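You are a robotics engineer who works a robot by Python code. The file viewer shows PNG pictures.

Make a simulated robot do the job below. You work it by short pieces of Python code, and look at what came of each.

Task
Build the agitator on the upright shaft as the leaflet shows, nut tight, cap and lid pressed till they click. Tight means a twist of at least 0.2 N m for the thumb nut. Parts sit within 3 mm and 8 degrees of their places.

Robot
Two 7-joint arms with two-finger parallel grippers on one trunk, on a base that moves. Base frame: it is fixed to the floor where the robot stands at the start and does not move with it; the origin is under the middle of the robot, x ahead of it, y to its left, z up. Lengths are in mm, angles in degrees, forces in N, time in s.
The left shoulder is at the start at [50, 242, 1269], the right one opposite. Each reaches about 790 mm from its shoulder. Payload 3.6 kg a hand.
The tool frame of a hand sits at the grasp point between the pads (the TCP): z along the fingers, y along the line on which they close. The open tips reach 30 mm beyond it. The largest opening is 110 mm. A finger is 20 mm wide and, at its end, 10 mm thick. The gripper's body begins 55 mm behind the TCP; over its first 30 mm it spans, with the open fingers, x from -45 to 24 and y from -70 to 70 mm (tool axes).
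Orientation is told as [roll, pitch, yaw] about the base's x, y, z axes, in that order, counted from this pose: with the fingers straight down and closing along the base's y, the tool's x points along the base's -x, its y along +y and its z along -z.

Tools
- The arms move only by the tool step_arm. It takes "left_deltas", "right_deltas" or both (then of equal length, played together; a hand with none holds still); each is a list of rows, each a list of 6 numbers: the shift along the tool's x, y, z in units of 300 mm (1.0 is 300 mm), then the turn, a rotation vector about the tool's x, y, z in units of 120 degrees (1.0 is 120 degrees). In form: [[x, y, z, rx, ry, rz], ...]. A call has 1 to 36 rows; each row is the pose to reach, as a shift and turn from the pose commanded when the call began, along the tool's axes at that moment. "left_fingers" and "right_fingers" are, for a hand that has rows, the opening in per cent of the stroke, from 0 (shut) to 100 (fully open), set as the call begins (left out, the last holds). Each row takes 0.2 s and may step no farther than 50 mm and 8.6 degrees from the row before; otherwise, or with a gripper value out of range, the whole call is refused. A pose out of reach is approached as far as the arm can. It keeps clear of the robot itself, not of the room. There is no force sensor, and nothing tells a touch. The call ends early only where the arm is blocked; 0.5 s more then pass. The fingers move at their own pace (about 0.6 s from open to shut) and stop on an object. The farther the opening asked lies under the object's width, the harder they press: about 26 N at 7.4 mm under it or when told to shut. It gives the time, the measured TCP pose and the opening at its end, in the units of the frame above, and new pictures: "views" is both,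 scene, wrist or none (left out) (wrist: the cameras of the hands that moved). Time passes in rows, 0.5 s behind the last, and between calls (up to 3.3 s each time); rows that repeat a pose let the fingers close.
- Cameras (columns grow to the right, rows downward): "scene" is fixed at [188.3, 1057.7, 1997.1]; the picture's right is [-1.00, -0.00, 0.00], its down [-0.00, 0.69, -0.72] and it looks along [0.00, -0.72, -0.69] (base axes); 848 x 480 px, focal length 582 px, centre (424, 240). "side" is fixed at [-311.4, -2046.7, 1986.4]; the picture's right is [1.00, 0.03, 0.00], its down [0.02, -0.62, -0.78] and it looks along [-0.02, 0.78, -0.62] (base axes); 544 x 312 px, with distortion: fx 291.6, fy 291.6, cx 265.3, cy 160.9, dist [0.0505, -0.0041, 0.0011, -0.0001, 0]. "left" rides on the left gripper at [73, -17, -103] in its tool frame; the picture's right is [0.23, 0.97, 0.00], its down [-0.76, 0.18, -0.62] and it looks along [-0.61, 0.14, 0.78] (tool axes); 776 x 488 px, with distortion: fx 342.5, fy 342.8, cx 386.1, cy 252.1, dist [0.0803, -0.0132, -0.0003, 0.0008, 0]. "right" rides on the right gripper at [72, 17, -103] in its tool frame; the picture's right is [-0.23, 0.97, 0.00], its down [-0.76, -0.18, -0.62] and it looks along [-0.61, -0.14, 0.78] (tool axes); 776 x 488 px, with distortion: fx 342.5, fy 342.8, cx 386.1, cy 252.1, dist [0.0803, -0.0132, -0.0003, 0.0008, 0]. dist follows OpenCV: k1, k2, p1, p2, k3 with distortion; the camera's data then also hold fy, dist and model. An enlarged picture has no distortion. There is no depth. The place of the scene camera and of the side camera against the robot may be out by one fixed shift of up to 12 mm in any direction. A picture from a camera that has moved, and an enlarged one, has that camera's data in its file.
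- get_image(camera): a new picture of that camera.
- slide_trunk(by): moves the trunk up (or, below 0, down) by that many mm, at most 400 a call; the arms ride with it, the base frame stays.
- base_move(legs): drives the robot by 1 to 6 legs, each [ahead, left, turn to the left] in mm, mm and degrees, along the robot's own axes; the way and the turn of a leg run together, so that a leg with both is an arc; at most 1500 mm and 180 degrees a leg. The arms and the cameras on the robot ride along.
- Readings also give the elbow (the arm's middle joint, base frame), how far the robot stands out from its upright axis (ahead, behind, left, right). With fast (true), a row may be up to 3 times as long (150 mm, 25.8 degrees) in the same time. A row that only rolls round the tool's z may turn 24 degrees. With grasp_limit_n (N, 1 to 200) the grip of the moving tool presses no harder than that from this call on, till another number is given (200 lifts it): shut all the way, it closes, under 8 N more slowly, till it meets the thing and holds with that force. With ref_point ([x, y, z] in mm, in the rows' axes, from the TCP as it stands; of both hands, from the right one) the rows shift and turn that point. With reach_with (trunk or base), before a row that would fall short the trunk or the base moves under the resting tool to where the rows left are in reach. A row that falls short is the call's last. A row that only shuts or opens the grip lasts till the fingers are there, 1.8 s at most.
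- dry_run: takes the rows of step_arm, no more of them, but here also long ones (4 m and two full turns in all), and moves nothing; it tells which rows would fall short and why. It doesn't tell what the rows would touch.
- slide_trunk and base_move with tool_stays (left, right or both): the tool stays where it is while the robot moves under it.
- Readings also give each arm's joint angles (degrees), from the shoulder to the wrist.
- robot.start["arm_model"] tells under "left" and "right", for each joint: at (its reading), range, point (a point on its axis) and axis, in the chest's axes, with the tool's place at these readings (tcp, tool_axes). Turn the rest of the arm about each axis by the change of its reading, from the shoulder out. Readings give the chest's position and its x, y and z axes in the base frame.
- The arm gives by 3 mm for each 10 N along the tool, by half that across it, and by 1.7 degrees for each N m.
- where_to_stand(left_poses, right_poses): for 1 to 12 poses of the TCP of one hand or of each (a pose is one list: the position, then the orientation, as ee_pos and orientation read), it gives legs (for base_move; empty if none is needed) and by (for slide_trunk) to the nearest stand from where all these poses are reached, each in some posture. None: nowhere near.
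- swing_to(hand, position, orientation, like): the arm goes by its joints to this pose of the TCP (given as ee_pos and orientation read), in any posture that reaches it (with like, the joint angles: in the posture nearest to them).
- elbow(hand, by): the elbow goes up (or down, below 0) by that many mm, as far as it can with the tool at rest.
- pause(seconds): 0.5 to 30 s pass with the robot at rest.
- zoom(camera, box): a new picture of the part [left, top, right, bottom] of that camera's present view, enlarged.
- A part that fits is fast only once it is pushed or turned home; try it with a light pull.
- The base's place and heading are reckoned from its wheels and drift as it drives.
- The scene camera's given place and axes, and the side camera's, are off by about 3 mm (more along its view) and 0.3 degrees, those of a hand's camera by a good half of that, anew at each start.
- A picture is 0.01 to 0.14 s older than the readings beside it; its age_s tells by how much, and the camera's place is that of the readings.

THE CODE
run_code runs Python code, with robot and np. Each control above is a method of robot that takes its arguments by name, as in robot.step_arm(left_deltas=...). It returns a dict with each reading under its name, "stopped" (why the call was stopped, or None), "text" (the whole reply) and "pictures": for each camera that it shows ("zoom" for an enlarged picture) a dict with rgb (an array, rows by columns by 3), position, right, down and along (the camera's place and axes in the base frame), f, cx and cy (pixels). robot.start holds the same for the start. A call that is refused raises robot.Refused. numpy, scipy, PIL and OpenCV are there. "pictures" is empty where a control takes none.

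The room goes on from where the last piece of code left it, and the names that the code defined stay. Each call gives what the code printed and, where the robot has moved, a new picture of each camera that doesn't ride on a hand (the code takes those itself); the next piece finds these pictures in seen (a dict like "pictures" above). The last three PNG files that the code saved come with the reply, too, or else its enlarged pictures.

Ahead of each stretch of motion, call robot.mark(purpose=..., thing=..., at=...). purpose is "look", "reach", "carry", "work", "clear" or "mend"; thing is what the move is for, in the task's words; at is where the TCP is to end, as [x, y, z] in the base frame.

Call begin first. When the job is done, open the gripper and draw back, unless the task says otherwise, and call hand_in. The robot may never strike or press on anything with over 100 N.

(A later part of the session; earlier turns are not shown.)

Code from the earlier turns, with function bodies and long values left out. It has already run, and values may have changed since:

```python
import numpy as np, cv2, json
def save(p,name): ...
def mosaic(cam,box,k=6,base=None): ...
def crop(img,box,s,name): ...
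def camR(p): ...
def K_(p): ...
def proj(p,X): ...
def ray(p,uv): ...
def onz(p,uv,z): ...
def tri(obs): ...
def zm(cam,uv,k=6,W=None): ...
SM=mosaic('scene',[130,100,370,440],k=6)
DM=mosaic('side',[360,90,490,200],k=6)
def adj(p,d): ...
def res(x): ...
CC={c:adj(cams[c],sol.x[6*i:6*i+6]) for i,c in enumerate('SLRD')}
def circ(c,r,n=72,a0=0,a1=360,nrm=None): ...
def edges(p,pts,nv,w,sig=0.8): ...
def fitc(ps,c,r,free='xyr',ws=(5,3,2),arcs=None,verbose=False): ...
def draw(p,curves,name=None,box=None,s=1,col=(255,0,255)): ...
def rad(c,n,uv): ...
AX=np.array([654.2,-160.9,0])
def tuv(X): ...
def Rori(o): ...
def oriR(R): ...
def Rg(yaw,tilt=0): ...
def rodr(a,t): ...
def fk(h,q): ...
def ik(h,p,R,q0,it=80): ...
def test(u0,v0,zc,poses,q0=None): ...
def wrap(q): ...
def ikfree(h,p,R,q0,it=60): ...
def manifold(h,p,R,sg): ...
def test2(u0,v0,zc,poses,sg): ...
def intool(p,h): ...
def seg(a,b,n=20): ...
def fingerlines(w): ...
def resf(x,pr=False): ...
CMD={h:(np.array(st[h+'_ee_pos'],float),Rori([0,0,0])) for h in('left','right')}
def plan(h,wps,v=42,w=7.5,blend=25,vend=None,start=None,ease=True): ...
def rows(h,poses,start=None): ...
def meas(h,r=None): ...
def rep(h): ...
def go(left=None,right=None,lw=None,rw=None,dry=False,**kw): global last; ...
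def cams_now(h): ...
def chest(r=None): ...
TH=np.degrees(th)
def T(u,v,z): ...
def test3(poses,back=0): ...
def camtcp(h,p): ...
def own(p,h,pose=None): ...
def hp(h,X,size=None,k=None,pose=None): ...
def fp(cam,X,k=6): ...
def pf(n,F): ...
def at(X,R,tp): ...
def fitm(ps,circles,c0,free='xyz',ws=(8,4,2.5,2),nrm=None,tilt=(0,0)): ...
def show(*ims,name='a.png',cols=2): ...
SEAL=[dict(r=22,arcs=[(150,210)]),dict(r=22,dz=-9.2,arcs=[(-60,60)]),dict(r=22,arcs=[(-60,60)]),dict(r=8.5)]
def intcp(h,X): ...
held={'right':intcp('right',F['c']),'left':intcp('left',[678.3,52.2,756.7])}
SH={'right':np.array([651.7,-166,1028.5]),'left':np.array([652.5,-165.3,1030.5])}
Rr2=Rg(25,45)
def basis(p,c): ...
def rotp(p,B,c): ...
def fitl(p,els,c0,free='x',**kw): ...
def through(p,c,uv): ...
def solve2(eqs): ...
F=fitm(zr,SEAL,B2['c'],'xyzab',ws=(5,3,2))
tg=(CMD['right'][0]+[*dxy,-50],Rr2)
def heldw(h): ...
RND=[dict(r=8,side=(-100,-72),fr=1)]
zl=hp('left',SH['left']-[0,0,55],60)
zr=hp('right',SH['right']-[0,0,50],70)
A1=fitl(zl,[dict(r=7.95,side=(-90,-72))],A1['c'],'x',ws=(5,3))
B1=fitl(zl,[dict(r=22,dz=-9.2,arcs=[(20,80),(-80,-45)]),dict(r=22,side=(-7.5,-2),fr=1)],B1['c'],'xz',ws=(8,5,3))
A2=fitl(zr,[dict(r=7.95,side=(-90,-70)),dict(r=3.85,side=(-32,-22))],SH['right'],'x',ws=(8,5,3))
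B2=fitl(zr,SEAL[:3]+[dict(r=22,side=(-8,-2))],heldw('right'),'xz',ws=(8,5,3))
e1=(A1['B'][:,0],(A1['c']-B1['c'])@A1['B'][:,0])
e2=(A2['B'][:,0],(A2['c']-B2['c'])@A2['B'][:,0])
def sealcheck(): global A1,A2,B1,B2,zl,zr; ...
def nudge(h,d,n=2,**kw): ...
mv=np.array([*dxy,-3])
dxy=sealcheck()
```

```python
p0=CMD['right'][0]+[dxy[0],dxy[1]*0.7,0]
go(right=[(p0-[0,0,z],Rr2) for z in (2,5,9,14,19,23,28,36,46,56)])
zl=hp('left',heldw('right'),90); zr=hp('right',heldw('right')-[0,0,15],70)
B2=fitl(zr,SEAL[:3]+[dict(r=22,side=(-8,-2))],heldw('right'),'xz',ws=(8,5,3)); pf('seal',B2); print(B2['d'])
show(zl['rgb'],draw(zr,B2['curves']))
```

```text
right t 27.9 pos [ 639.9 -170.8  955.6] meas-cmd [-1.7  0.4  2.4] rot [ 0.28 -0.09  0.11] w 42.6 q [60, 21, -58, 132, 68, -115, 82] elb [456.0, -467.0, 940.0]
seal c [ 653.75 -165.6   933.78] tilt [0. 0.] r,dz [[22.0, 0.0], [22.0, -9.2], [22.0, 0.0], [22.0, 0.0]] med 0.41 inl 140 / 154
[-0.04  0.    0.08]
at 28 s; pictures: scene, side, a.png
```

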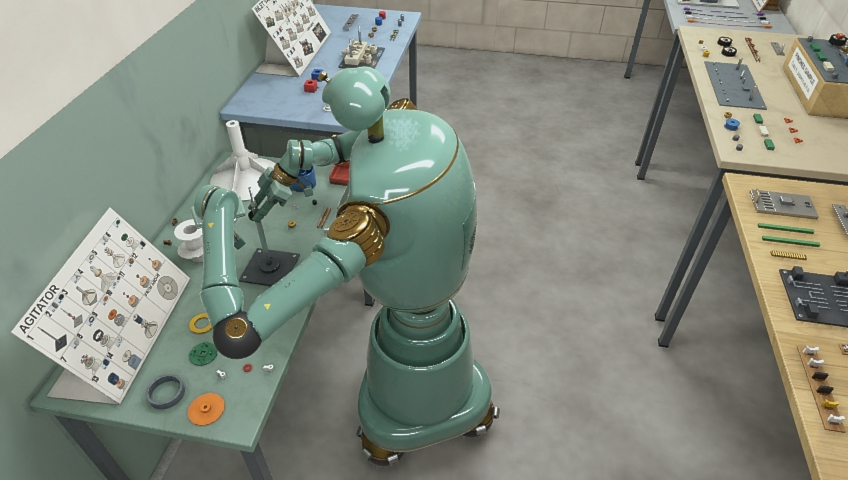

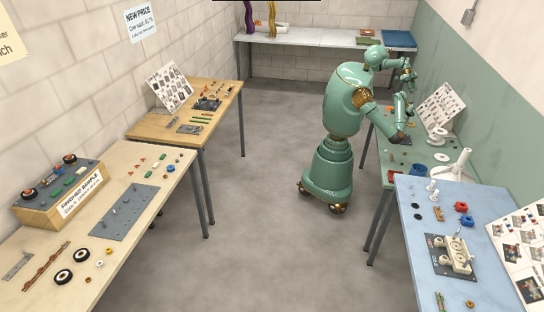

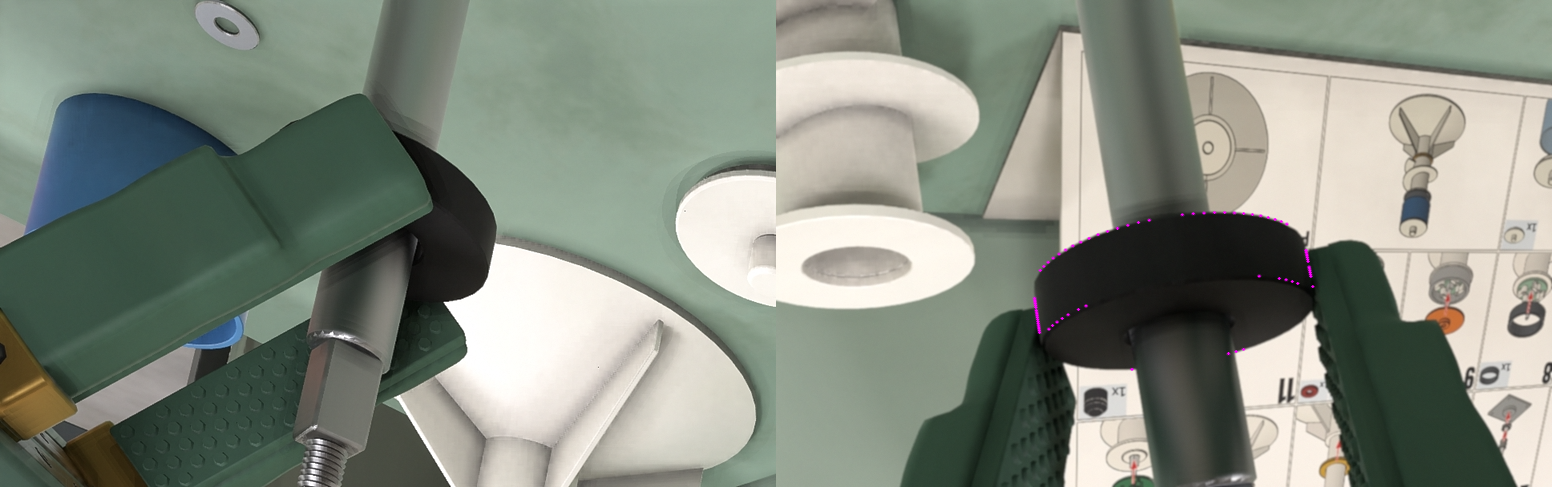

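```python
tg=(CMD['right'][0]-[0,0,186.5],Rr2)
robot.mark(purpose='carry',thing='black seal down the shaft',at=tg[0].tolist())
go(right=plan('right',[tg],v=25,vend=4))
zr=hp('right',heldw('right')-[0,0,8],80)
B2=fitl(zr,SEAL[:3]+[dict(r=22,side=(-8,-2))],heldw('right'),'xz',ws=(8,5,3)); pf('seal',B2); print(B2['d'])
zs=fp('scene',AX+[0,0,770])
show(zr['rgb'],zs['rgb'])
```

```text
right t 30.6 pos [ 640.5 -172.6  769. ] meas-cmd [-1.1 -1.4  2.3] rot [ 0.21 -0.12  0.04] w 42.6 q [41, 27, -69, 116, 30, -76, 64] elb [368.0, -478.0, 881.0]
seal c [ 653.77 -165.67  747.19] tilt [0. 0.] r,dz [[22.0, 0.0], [22.0, -9.2], [22.0, 0.0], [22.0, 0.0]] med 0.22 inl 112 / 126
[-0.12  0.   -0.01]
at 31 s; pictures: scene, side, a.png
```

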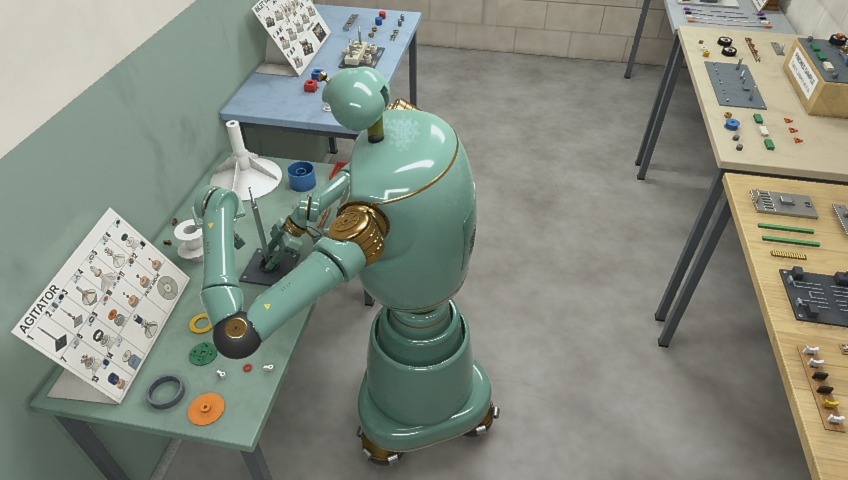

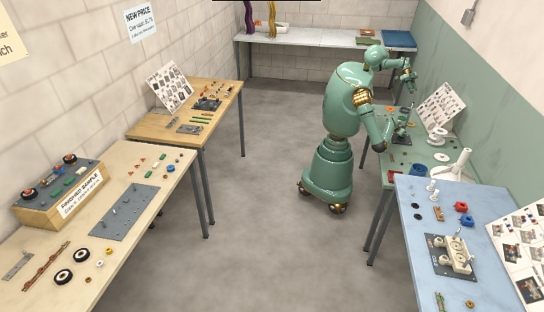

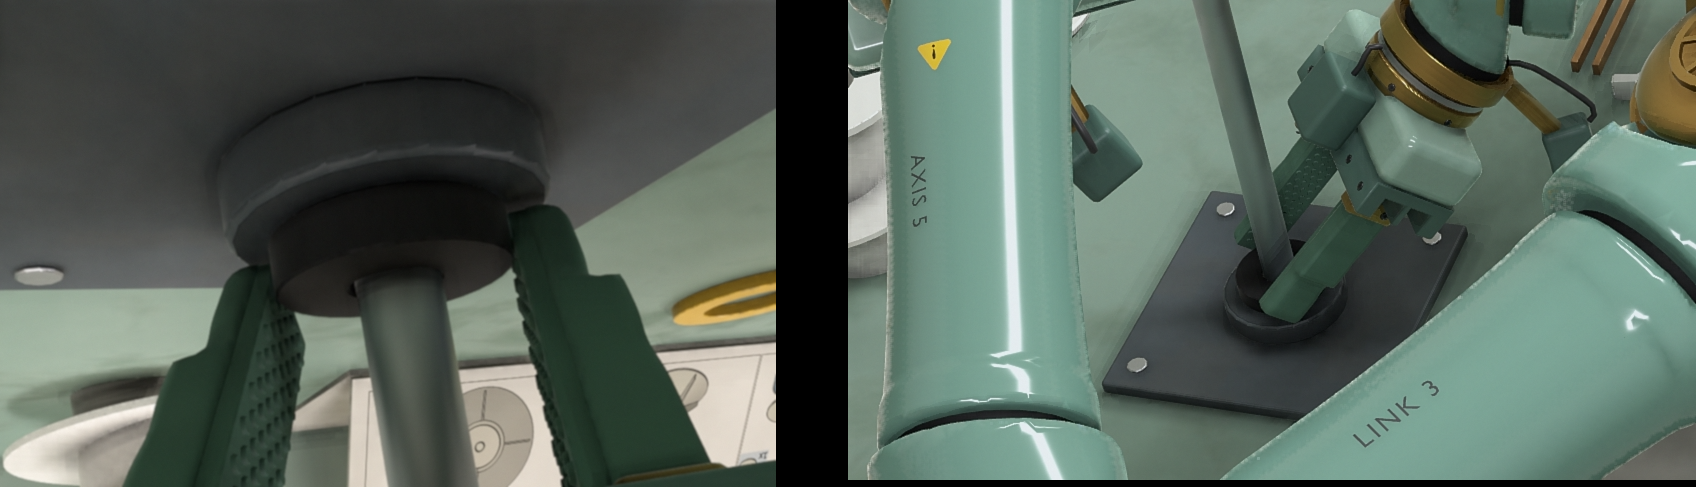

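```python
ag=np.array([825.8,-603,0])
for uv in[(618,585),(886,481),(506,441)]:
    X=onz(CC['S'],uv,724); d=tuv(X)-tuv(ag); print('fin',np.hypot(*d[:2]).round(0),np.degrees(np.arctan2(d[1],d[0])).round(1))
def zon(p,c,uv):
    zz=np.arange(700,1100,0.2); q=proj(p,np.c_[np.tile(c[:2],(len(zz),1)),zz]); return zz[np.linalg.norm(q-uv,axis=1).argmin()]
print('shoulder z',zon(CC['S'],ag,(659,322)),'cone top',zon(CC['S'],ag,(677,398)))
au=np.array([881,-211.6,0])
print('flight top end',tuv(tri([(CC['S'],(478,787)),(CC['D'],(398,270))])[0])-tuv(au), tri([(CC['S'],(478,787)),(CC['D'],(398,270))])[1])
print('flight top end',tuv(tri([(CC['S'],(478,787)),(CC['D'],(437,297))])[0])-tuv(au), tri([(CC['S'],(478,787)),(CC['D'],(437,297))])[1])
print('flight low end',tuv(tri([(CC['S'],(487,964)),(CC['R'],(789,534))])[0])-tuv(au), tri([(CC['S'],(487,964)),(CC['R'],(789,534))])[1])
za=hp('right',au+[-2,-5,775],150); zb=hp('left',ag+[-2,-5,830],300); zc=hp('left',AX+[0,0,740],100)
show(za['rgb'][::-1,::-1],zb['rgb'][::-1,::-1],cv2.resize(SM['rgb'][690:1000,240:560],None,fx=1.55,fy=1.55),cv2.resize(DM['rgb'][210:350,370:530],None,fx=3.4,fy=3.4))
```

```text
fin 115.0 90.9
fin 117.0 -176.6
fin 121.0 -0.1
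shoulder z 826.8000000000288 cone top 773.2000000000166
flight top end [-58.41 -19.08 806.84] [12.6, 12.6]
flight top end [-25.93 -47.64 784.46] [0.48, 0.48]
flight low end [-51.96  24.25 731.81] [0.14, 0.14]
at 31 s; pictures: a.png
```

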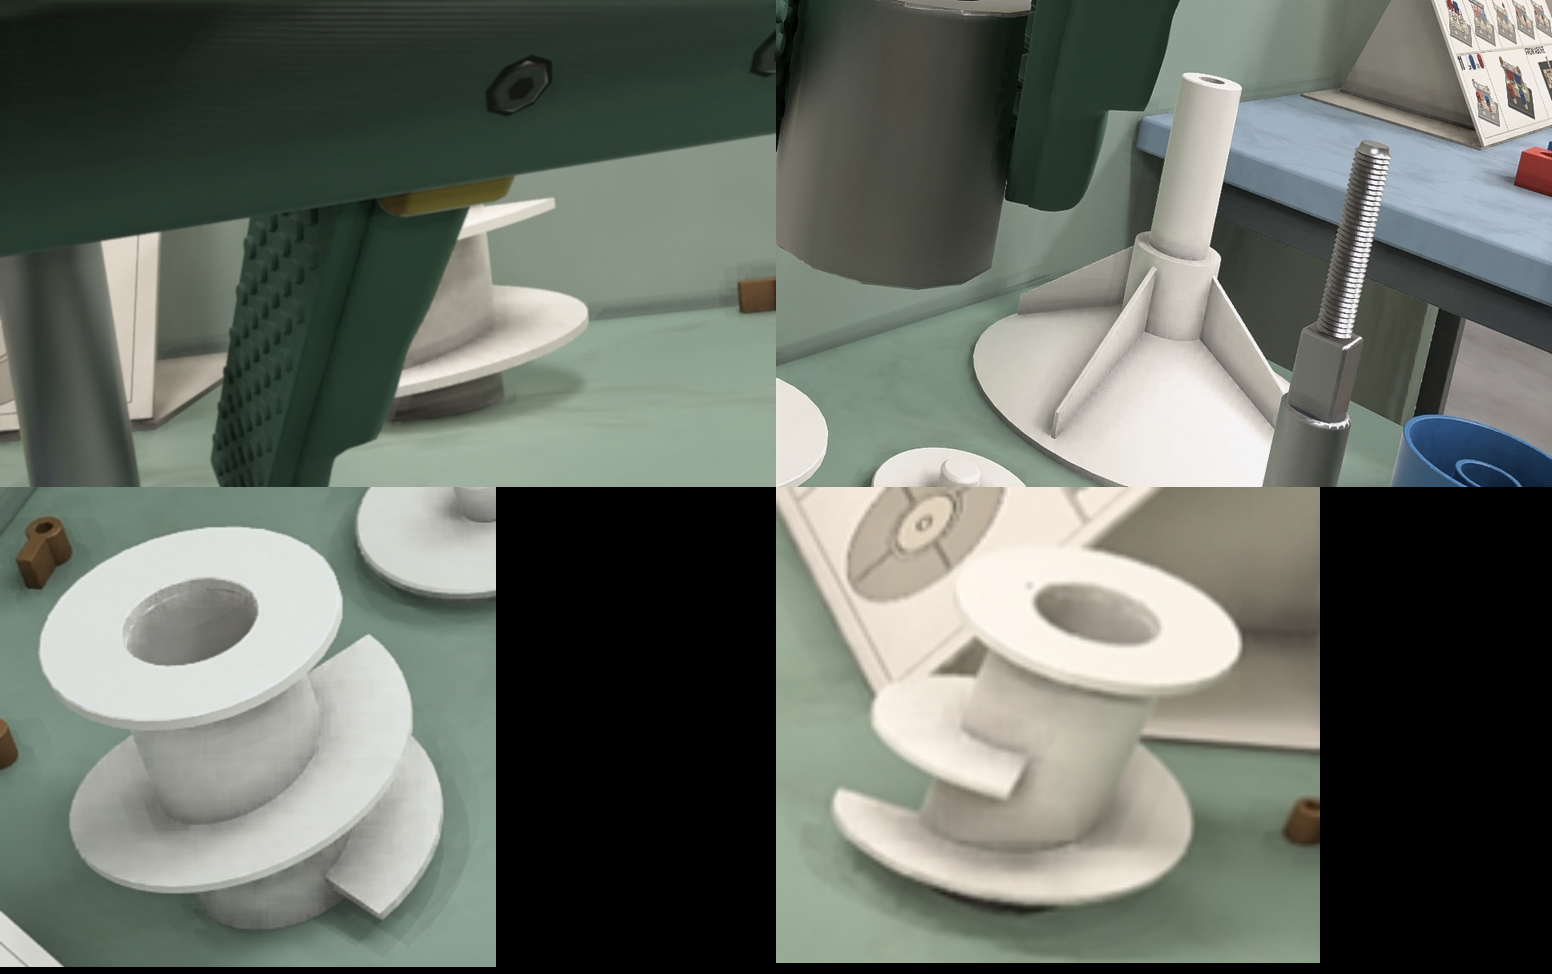

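```python
SH['right'][:2]=[653.7,-165.6]; SH['left'][:]=[652.3,-165.3,1030.2]
def Rt(yaw,tilt=0): return Rg(yaw+TH,tilt)
a,Ra=CMD['right']
wr=(T(-20,-155,978),Rt(30,60))
pr=[(a,Ra)]+plan('right',[(a-Ra[:,2]*60,Ra),wr])
Rl2=Rt(-35,45)
sp=lambda z: at([*SH['left'][:2],z],Rl2,held['left'])
pl=plan('left',[(sp(1080)[0]+[8,40,0],Rl2),sp(1080),sp(1023)],vend=4,blend=10,v=32)
pl=[CMD['left']]*2+pl
d=robot.dry_run(left_deltas=rows('left',pl+plan('left',[sp(783)],start=pl[-1])))['text']; d2=robot.dry_run(right_deltas=rows('right',pr))['text']; print(d,d2,len(pl),len(pr))
if 'every row' in d and 'every row' in d2:
    robot.mark(purpose='carry',thing='grey spacer to the shaft (right hand lets go of the seal)',at=pl[-1][0].tolist())
    go(left=pl,right=pr,rw=66)
    zl=hp('left',SH['left']-[0,0,42],85); zr=hp('right',SH['right']-[0,0,42],85); zs=fp('scene',AX+[0,0,770])
    show(zl['rgb'],zr['rgb'],zs['rgb'])
```

```text
every row is in reach right hand would fall short: row 7, 8, 9, 10 (row 7: joint 4 at its end (1 is at the shoulder); short by 31.0 mm and 2.0 degrees; the last pose is in reach with the trunk moved by 50.0 mm; with reach_with the robot looks for a place from which the rows are in reach) 13 10
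at 31 s; pictures: scene, side
```

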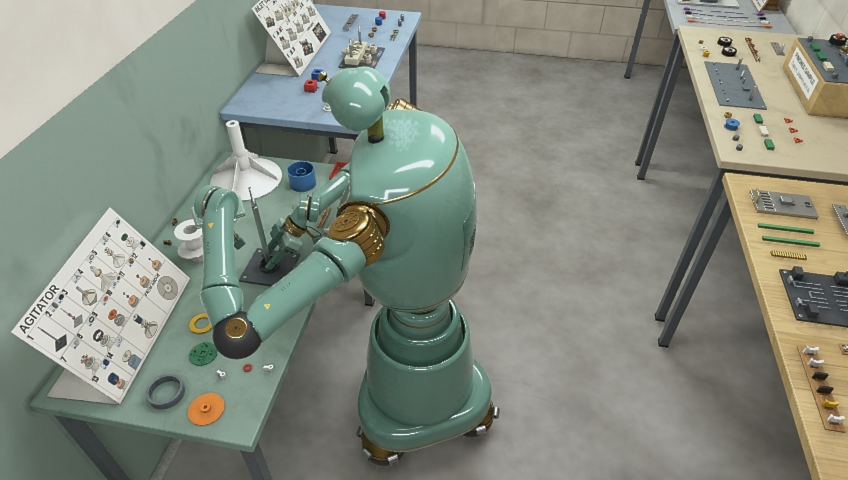

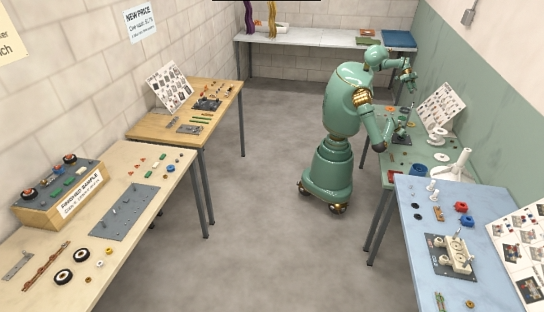

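```python
wr=(T(35,-165,978),Rt(45,60))
pr=[(a,Ra)]+plan('right',[(a-Ra[:,2]*78,Ra),wr],blend=18)
d2=robot.dry_run(right_deltas=rows('right',pr))['text']; print(d2,len(pl),len(pr))
def tipclear(poses,w,c):
    out=[]
    for p,R in poses:
        P=np.array([[x,s*(w/2+y),z] for x in(-10,10) for s in(-1,1) for y in(0,12) for z in(30,10,-10)])@R.T+p
        out.append(round(float(np.linalg.norm(P[:,:2]-c[:2],axis=1).min())))
    return out
print(tipclear(pr,66,SH['right']))
if 'every row' in d2:
    robot.mark(purpose='carry',thing='grey spacer to the shaft (right hand lets go of the seal)',at=pl[-1][0].tolist())
    go(left=pl,right=pr,rw=66)
    zl=hp('left',SH['left']-[0,0,42],85); zr=hp('right',SH['right']-[0,0,42],85); zs=fp('scene',AX+[0,0,770])
    show(zl['rgb'],zr['rgb'],zs['rgb'])
```

```text
every row is in reach 13 11
[33, 33, 38, 47, 40, 43, 58, 79, 94, 103, 109]
left t 33.8 pos [ 645.1 -158.3 1022.7] meas-cmd [ 0.7 -1.6 -0.6] rot [-0.12 -0.02 -0.12] w 30.0 q [94, 28, -76, 132, 82, -101, 98] elb [635.0, 205.0, 1096.0]
right t 33.8 pos [ 657.1 -328.1  981.2] meas-cmd [-1.3  1.4  3.2] rot [ 0.13 -0.28 -0.14] w 65.6 q [57, 63, -50, 132, 69, -51, 36] elb [318.0, -620.0, 1028.0]
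at 34 s; pictures: scene, side, a.png
```

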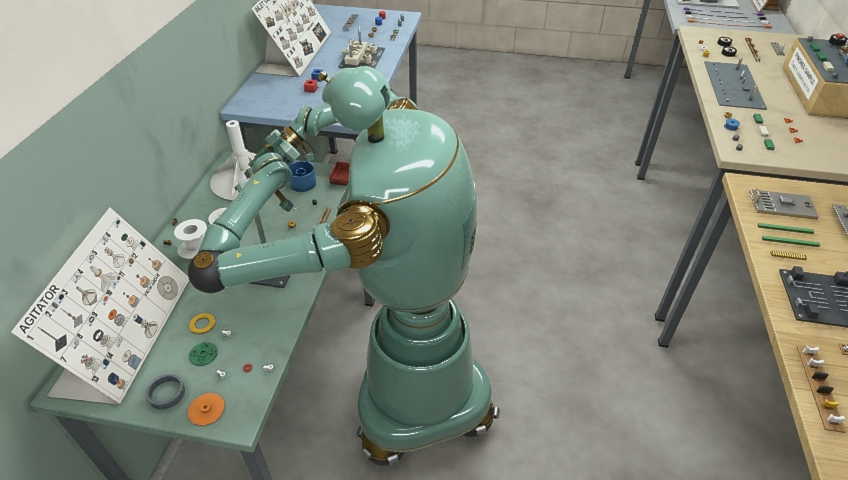

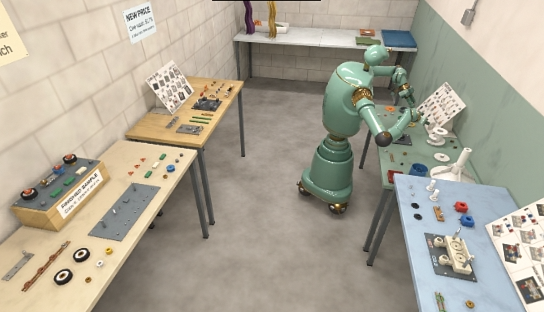

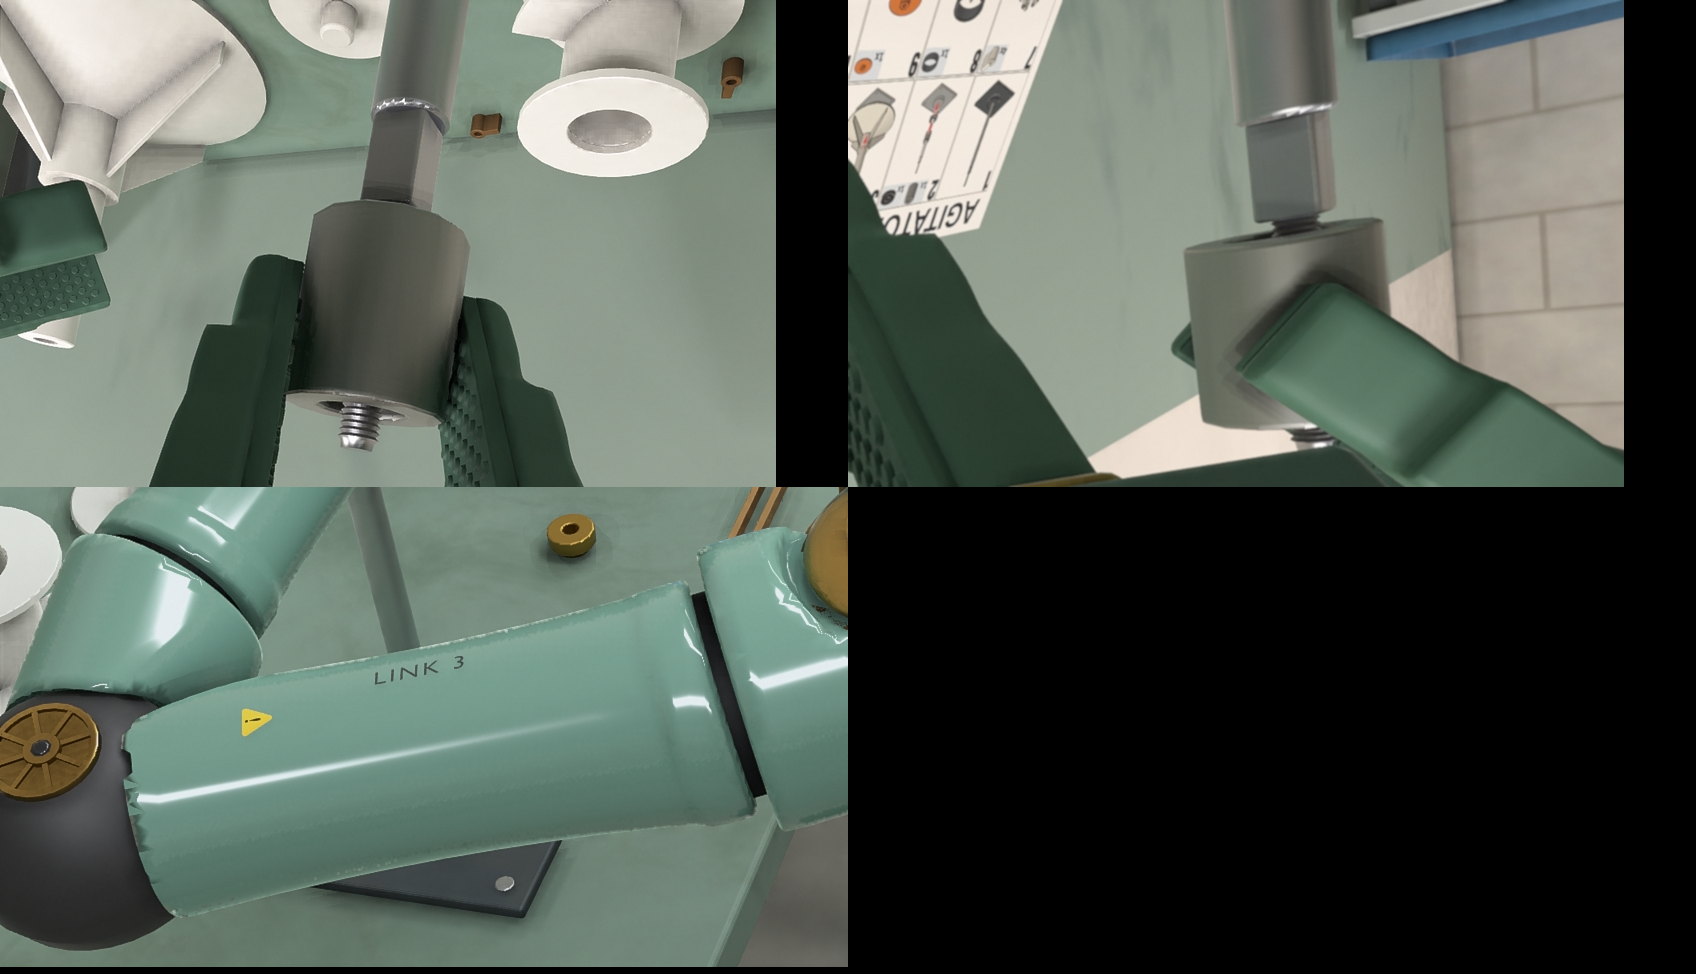

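```python
def spcheck():
    global zl,zr
    hw=heldw('left')
    zl=hp('left',hw-[0,0,38],80); zr=hp('right',hw-[0,0,40],80)
    eq=[];tq=[];ims=[]
    for z,h in((zl,'left'),(zr,'right')):
        A=fitl(z,[dict(r=7.95,side=(-15,12),fr=1)],[*SH[h][:2],945],'xb',ws=(12,8,5,3)); pf('shaft '+h,A)
        c=A['c'].copy(); c[2]=hw[2]-36+(0 if h=='left' else -3)
        el=[dict(r=15.6,side=(2,12),fr=1)]+([dict(r=15.6,side=(24,34),only=(1,))] if h=='right' else [dict(r=15.6,side=(12,34))])
        B=fitl(z,el,c,'xb',ws=(14,8,5,3)); pf('spacer '+h,B)
        l=A['B'][:,0]; eq.append((l,(A['c']-B['c'])@l+np.radians(A['tilt'][1])*(c[2]-945))); tq.append((l,B['tilt'][1]-A['tilt'][1]))
        ims.append(draw(z,A['curves']+B['curves']))
    show(*ims); print([e[1] for e in eq],[e[1] for e in tq])
    d=solve2(eq); t=solve2(tq); print('shift',d,'top leans toward',t); return d,t
dxy,lean=spcheck()
```

```text
shaft left c [ 652.39 -165.19  945.  ] tilt [0.   1.25] r,dz [[7.9, 0.0]] med 0.31 inl 56 / 58
spacer left c [ 652.42 -165.15  987.  ] tilt [0.  0.3] r,dz [[15.59, 0.0], [15.6, 0.0]] med 0.31 inl 128 / 156
shaft right c [ 652.64 -165.09  945.  ] tilt [ 0.   -0.31] r,dz [[7.48, 0.0]] med 0.25 inl 53 / 53
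spacer right c [ 646.75 -162.27  984.  ] tilt [ 0.   -7.42] r,dz [[9.94, 0.0], [15.6, 0.0]] med 0.21 inl 7 / 9
[np.float64(0.8672665113068626), np.float64(-6.744893180355204)] [np.float64(-0.9562539487720307), np.float64(-7.105526325572805)]
shift [ 5.79 -3.52] top leans toward [ 5.27 -5.43]
at 34 s; pictures: a.png
```

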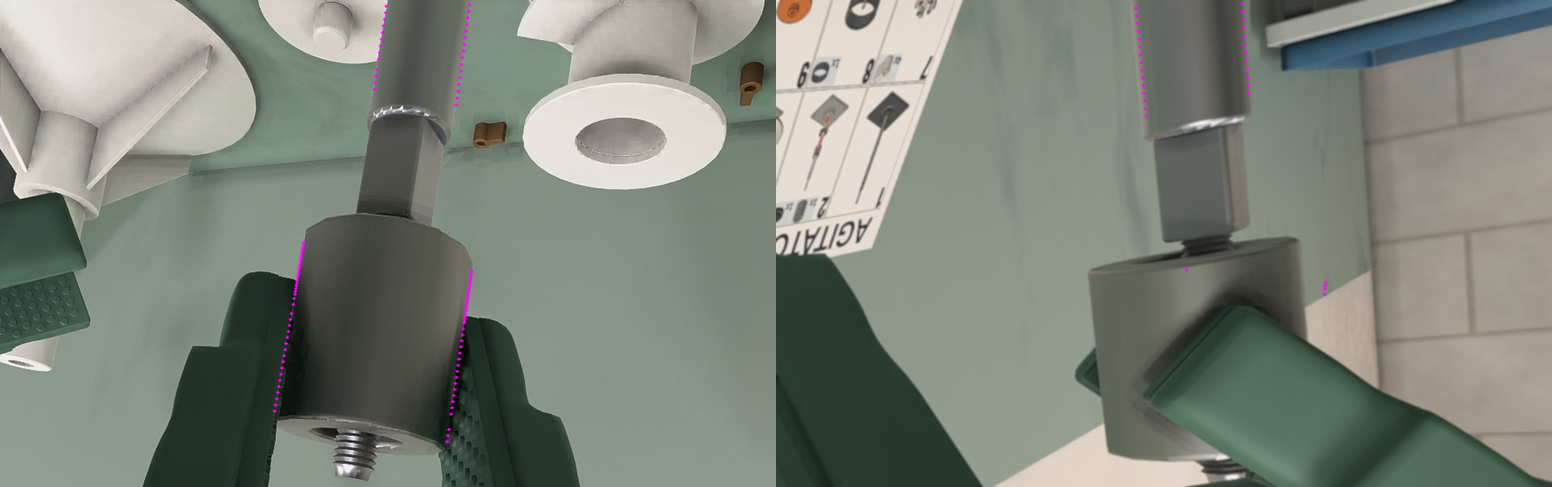

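```python
def modelpts(p,els,c):
    c=np.asarray(c,float); d=p['position']-c; az=np.degrees(np.arctan2(d[1],d[0])); P=[];Tg=[]
    for C in els:
        if 'side' in C:
            t=np.degrees(np.arccos(min(C['r']/np.hypot(d[0],d[1]),1)))
            for s in C.get('only',(1,-1)):
                a=np.radians(az+s*t); h=np.linspace(*C['side'],30)
                P.append(c+np.c_[0*h+C['r']*np.cos(a),0*h+C['r']*np.sin(a),h+C.get('dz',0)]); Tg.append(np.tile([0,0,1.],(30,1)))
        else:
            a=np.radians(np.concatenate([np.arange(u,v,4.) for u,v in C.get('arcs',[(0,360)])])+(0 if C.get('abs') else az))
            P.append(c+np.c_[C['r']*np.cos(a),C['r']*np.sin(a),0*a+C.get('dz',0)]); Tg.append(np.c_[-np.sin(a),np.cos(a),0*a])
    return np.vstack(P),np.vstack(Tg)
def scan(p,els,c,dirs,rngs,step=0.2,sig=1.2):
    import itertools
    edges(p,np.array([[5.,5]]),np.array([[1.,0]]),2,sig); g=p['_g%.1f'%sig]
    P,Tg=modelpts(p,els,c); q=proj(p,P); tg=proj(p,P+0.01*Tg)-q; nv=np.c_[tg[:,1],-tg[:,0]]; nv/=np.linalg.norm(nv,axis=1)[:,None]
    Js=[proj(p,P+np.asarray(d))-q for d in dirs]; best=(-1,None); H,W=g.shape[:2]
    def smp(xy): return g[np.clip(np.round(xy[:,1]).astype(int),0,H-1),np.clip(np.round(xy[:,0]).astype(int),0,W-1)]
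    for o in itertools.product(*[np.arange(-r,r+1e-6,step) for r in rngs]):
        qq=q+sum(a*J for a,J in zip(o,Js)); s=np.sqrt(np.linalg.norm(smp(qq+1.2*nv)-smp(qq-1.2*nv),axis=1)).mean()
        if s>best[0]: best=(s,o)
    return np.asarray(c,float)+sum(a*np.asarray(d) for a,d in zip(best[1],dirs))
def findl(p,els,c,free='x',rg=3.5,ws=(3,2.5),**kw):
    B=basis(p,c); dirs=[B[:,0]]+([B[:,2]] if 'z' in free else [])
    return fitl(p,els,scan(p,els,c,dirs,[rg]*len(dirs),0.1 if len(dirs)==1 else 0.2),free,ws=ws,**kw)
def findxy(p,els,c,free='xy',rg=4,ws=(4,3,2),step=0.25,**kw):
    return fitm(p,els,scan(p,els,c,[np.array([1.,0,0]),np.array([0,1.,0])],[rg,rg],step),free,ws=ws,**kw)
def spcheck():
    global zl,zr
    hw=heldw('left')
    zl=hp('left',hw-[0,0,38],80); zr=hp('right',hw-[0,0,40],80)
    eq=[];ims=[]
    for z,h in((zl,'left'),(zr,'right')):
        A=findl(z,[dict(r=7.95,side=(-12,12))],[*SH[h][:2],945]); pf('shaft '+h,A)
        c=A['c'].copy(); c[2]=hw[2]-36+(0 if h=='left' else -3)
        el=[dict(r=15.6,side=(2,12))]+([dict(r=15.6,side=(24,34),only=(-1,))] if h=='right' else [dict(r=15.6,side=(12,34))])
        B=findl(z,el,c,'xb'); pf('spacer '+h,B)
        l=A['B'][:,0]; eq.append((l,(A['c']-B['c'])@l))
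        ims.append(draw(z,A['curves']+B['curves']))
    show(*ims); d=solve2(eq); print([e[1] for e in eq],'shift',d); return d
dxy=spcheck()
```

```text
shaft left c [ 652.36 -165.22  945.  ] tilt [0. 0.] r,dz [[7.95, 0.0]] med 0.37 inl 47 / 64
spacer left c [ 652.42 -165.15  987.  ] tilt [0.  0.3] r,dz [[15.6, 0.0], [15.6, 0.0]] med 0.3 inl 130 / 155
shaft right c [ 653.09 -165.3   945.  ] tilt [0. 0.] r,dz [[7.95, 0.0]] med 0.3 inl 59 / 60
spacer right c [ 655.75 -166.58  984.  ] tilt [ 0.   -0.21] r,dz [[15.6, 0.0], [15.6, 0.0]] med 0.49 inl 92 / 115
[np.float64(-0.08893151037219263), np.float64(2.9542377443134815)] shift [-2.41  1.81]
at 34 s; pictures: a.png
```

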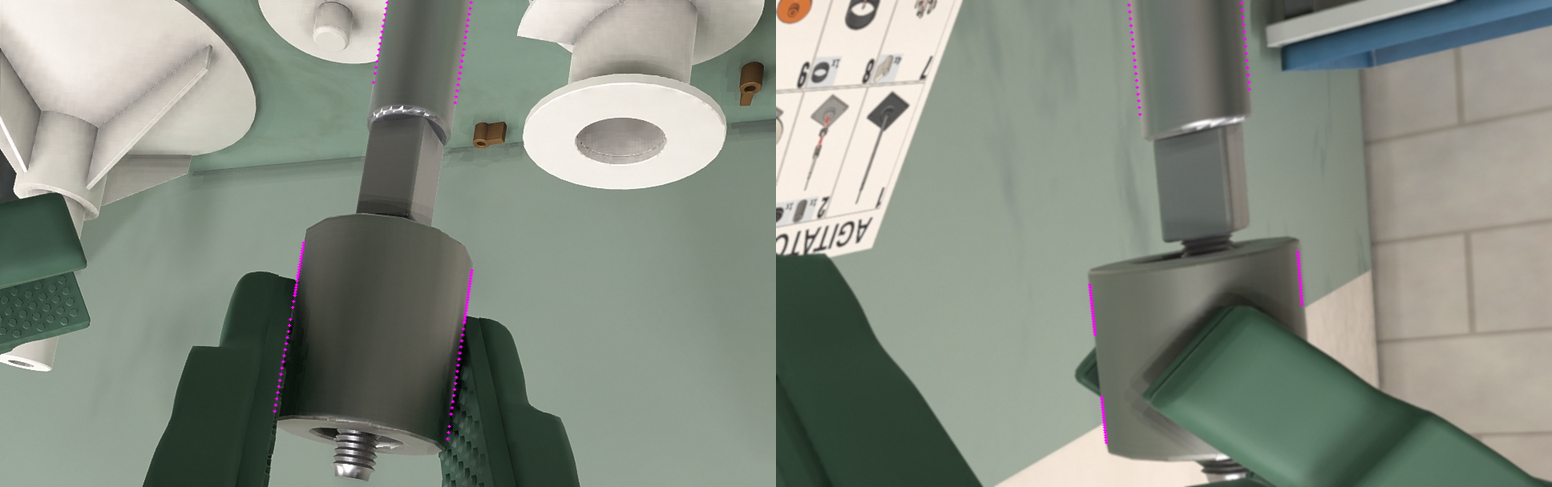

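```python
def sqlines(c,z0,z1,a=5.5,yaw=None):
    yaw=TH if yaw is None else yaw
    P=[np.array([c[0],c[1],0])+a*np.sqrt(2)*np.array([np.cos(t),np.sin(t),0]) for t in np.radians(yaw+45+90*np.arange(4))]
    return [seg(q+[0,0,z0],q+[0,0,z1],12) for q in P]
c=np.array([653.09,-165.3,0]); c2=np.array([655.75,-166.58,0])
print(proj(zr,[c+[0,0,945],c+[0,0,984],c2+[0,0,984]]), zr['f'], basis(zr,c+[0,0,945]))
a_=draw(zr,sqlines(c,958,978)+[seg(c+[0,0,930],c+[0,0,1020],40),circ(c2+[0,0,982],15.6)],box=[280,0,560,488],s=2)
b_=draw(zl,sqlines([652.36,-165.22],962,982),box=[260,0,540,488],s=2)
show(a_,b_)
```

```text
[[410.71  37.15]
 [431.12 253.98]
 [411.31 257.13]] 1053.9 [[-0.9   0.43  0.  ]
 [ 0.43  0.9   0.  ]
 [ 0.    0.    1.  ]]
at 34 s; pictures: a.png
```

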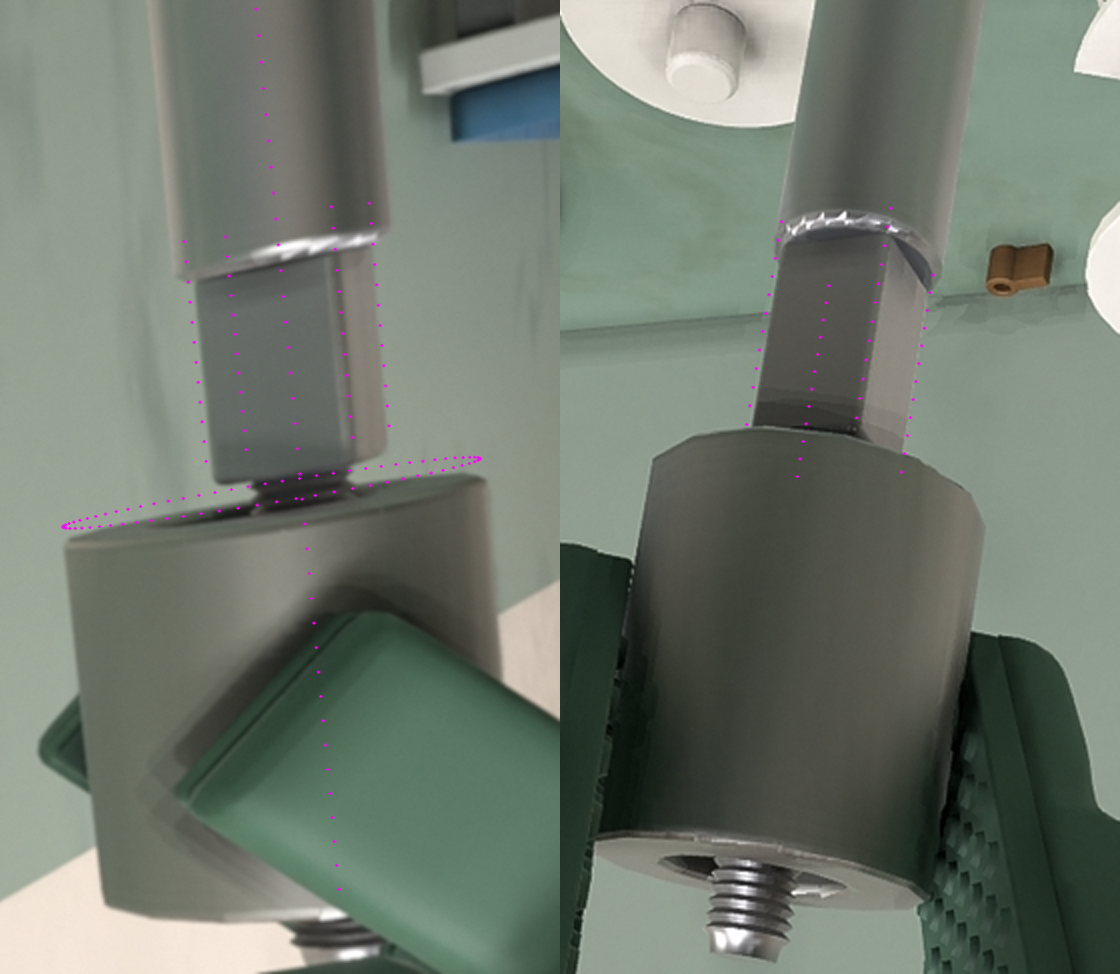

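```python
nudge('left',[*dxy,-1.5]); dxy=spcheck()
```

```text
left t 34.5 pos [ 642.4 -156.4 1021.8] meas-cmd [ 0.4 -1.5 -0. ] rot [-0.12 -0.02 -0.12] w 30.0 q [94, 29, -76, 133, 82, -101, 98] elb [639.0, 209.0, 1098.0]
shaft left c [ 652.15 -165.49  945.  ] tilt [0. 0.] r,dz [[7.95, 0.0]] med 0.5 inl 51 / 76
spacer left c [ 652.15 -165.49  985.5 ] tilt [0.   0.56] r,dz [[15.6, 0.0], [15.6, 0.0]] med 0.45 inl 61 / 81
shaft right c [ 652.93 -165.23  945.  ] tilt [0. 0.] r,dz [[7.95, 0.0]] med 0.27 inl 66 / 66
spacer right c [ 653.13 -165.32  982.5 ] tilt [ 0.   -0.28] r,dz [[15.6, 0.0], [15.6, 0.0]] med 0.5 inl 107 / 116
[np.float64(-0.0009967076087177495), np.float64(0.22617897828583125)] shift [-0.18  0.14]
at 34 s; pictures: scene, side, a.png
```

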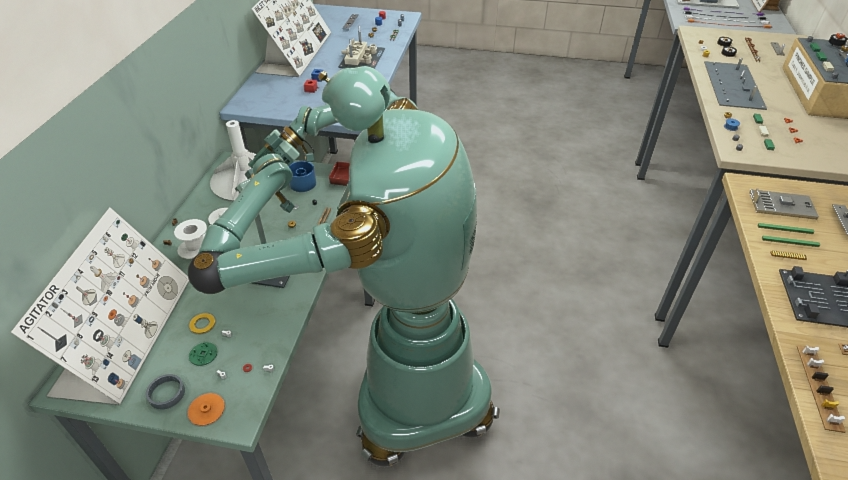

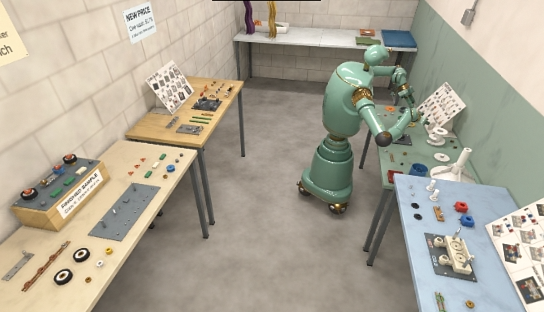

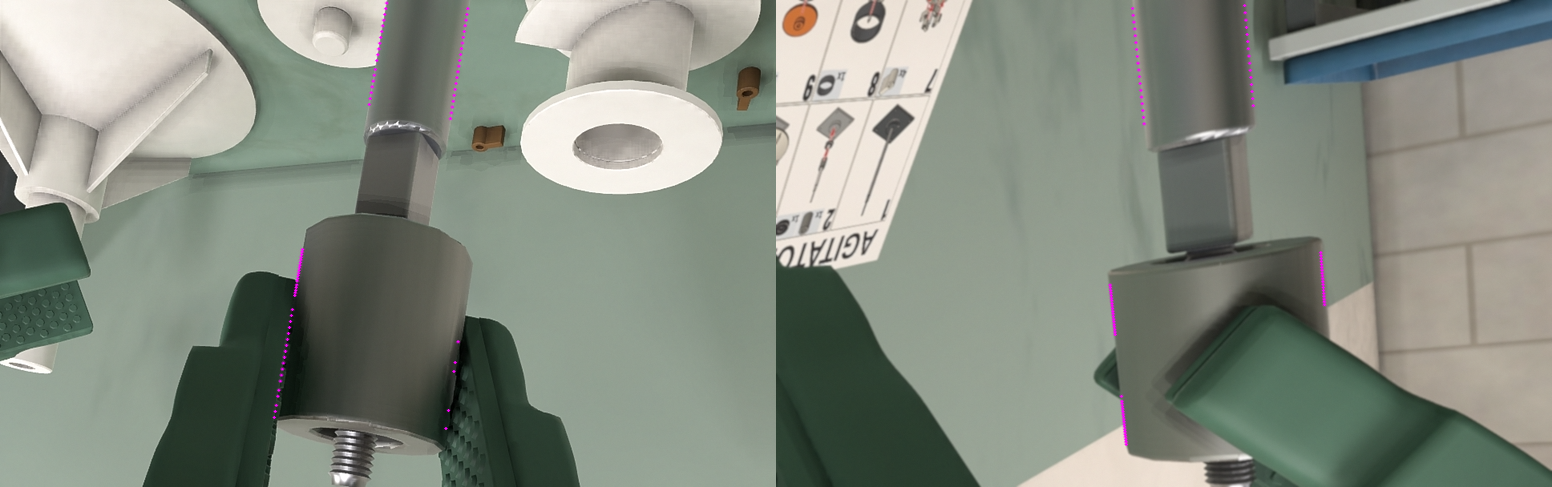

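```python
p0=CMD['left'][0]+[-0.35,-0.1,0]
robot.mark(purpose='carry',thing='grey spacer down the shaft',at=(p0-[0,0,236]).tolist())
go(left=[(p0-[0,0,z],Rl2) for z in (2,5,9,14,19,23,28,36,46,56)])
zl=hp('left',heldw('left')-[0,0,18],90); zr=hp('right',heldw('left')-[0,0,10],90)
show(zl['rgb'],zr['rgb'])
```

```text
left t 36.8 pos [ 640.9 -157.   965.8] meas-cmd [-0.8 -2.  -0. ] rot [-0.17  0.03 -0.19] w 30.0 q [86, 30, -81, 133, 69, -98, 96] elb [628.0, 211.0, 1053.0]
at 37 s; pictures: scene, side, a.png
```

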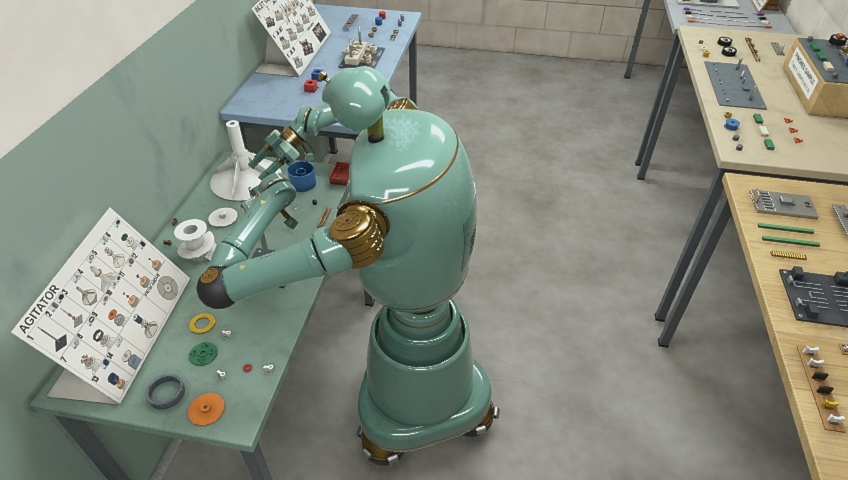

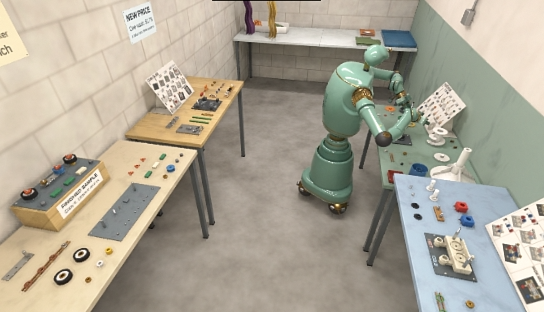

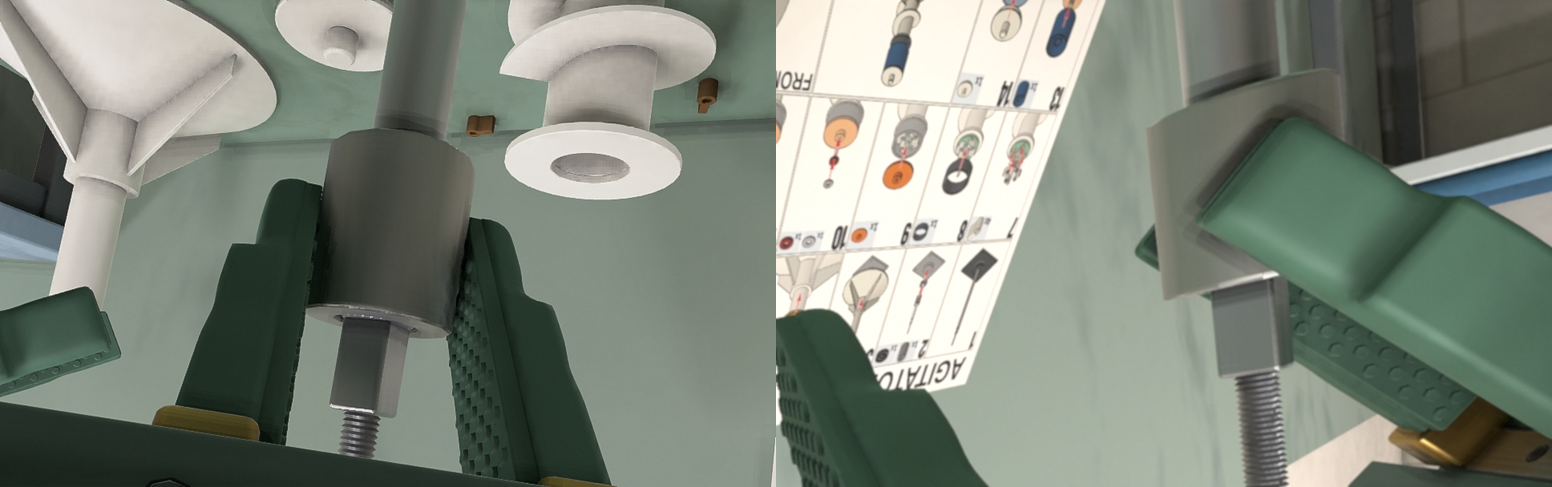

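```python
agr=np.array([824.3,-608,920.]); Rag=Rt(-26,60)
fw=np.array([np.cos(np.radians(TH-26)),np.sin(np.radians(TH-26)),0])
pre=at(agr-fw*75+[0,0,12],Rag,[0,0,5])
pr=plan('right',[pre],vend=8); pl=plan('left',[(CMD['left'][0]-[0,0,179],Rl2)],v=22,vend=4)
d=robot.dry_run(left_deltas=rows('left',pl))['text']; d2=robot.dry_run(right_deltas=rows('right',pr))['text']; print(d,d2,len(pl),len(pr))
if 'every row' in d and 'every row' in d2:
    robot.mark(purpose='carry',thing='grey spacer down the shaft (right hand reaches for the agitator)',at=pl[-1][0].tolist())
    go(left=pl,right=pr)
    zl=hp('left',heldw('left')-[0,0,30],90); zr=hp('right',agr-[0,0,30],170); zs=fp('scene',AX+[0,0,770])
    show(zl['rgb'],zr['rgb'],zs['rgb'])
```

```text
every row is in reach every row is in reach 12 13
left t 39.9 pos [ 641.7 -155.3  785.4] meas-cmd [ 0.  -0.3 -1.4] rot [-0.12 -0.02 -0.22] w 30.0 q [64, 30, -93, 119, 32, -76, 88] elb [582.0, 222.0, 953.0]
right t 39.9 pos [ 758.6 -561.5  936.3] meas-cmd [-2.  -0.7  1.8] rot [0.2  0.1  0.32] w 65.6 q [54, 47, -42, 104, 35, -92, 91] elb [367.0, -576.0, 970.0]
at 40 s; pictures: scene, side, a.png
```

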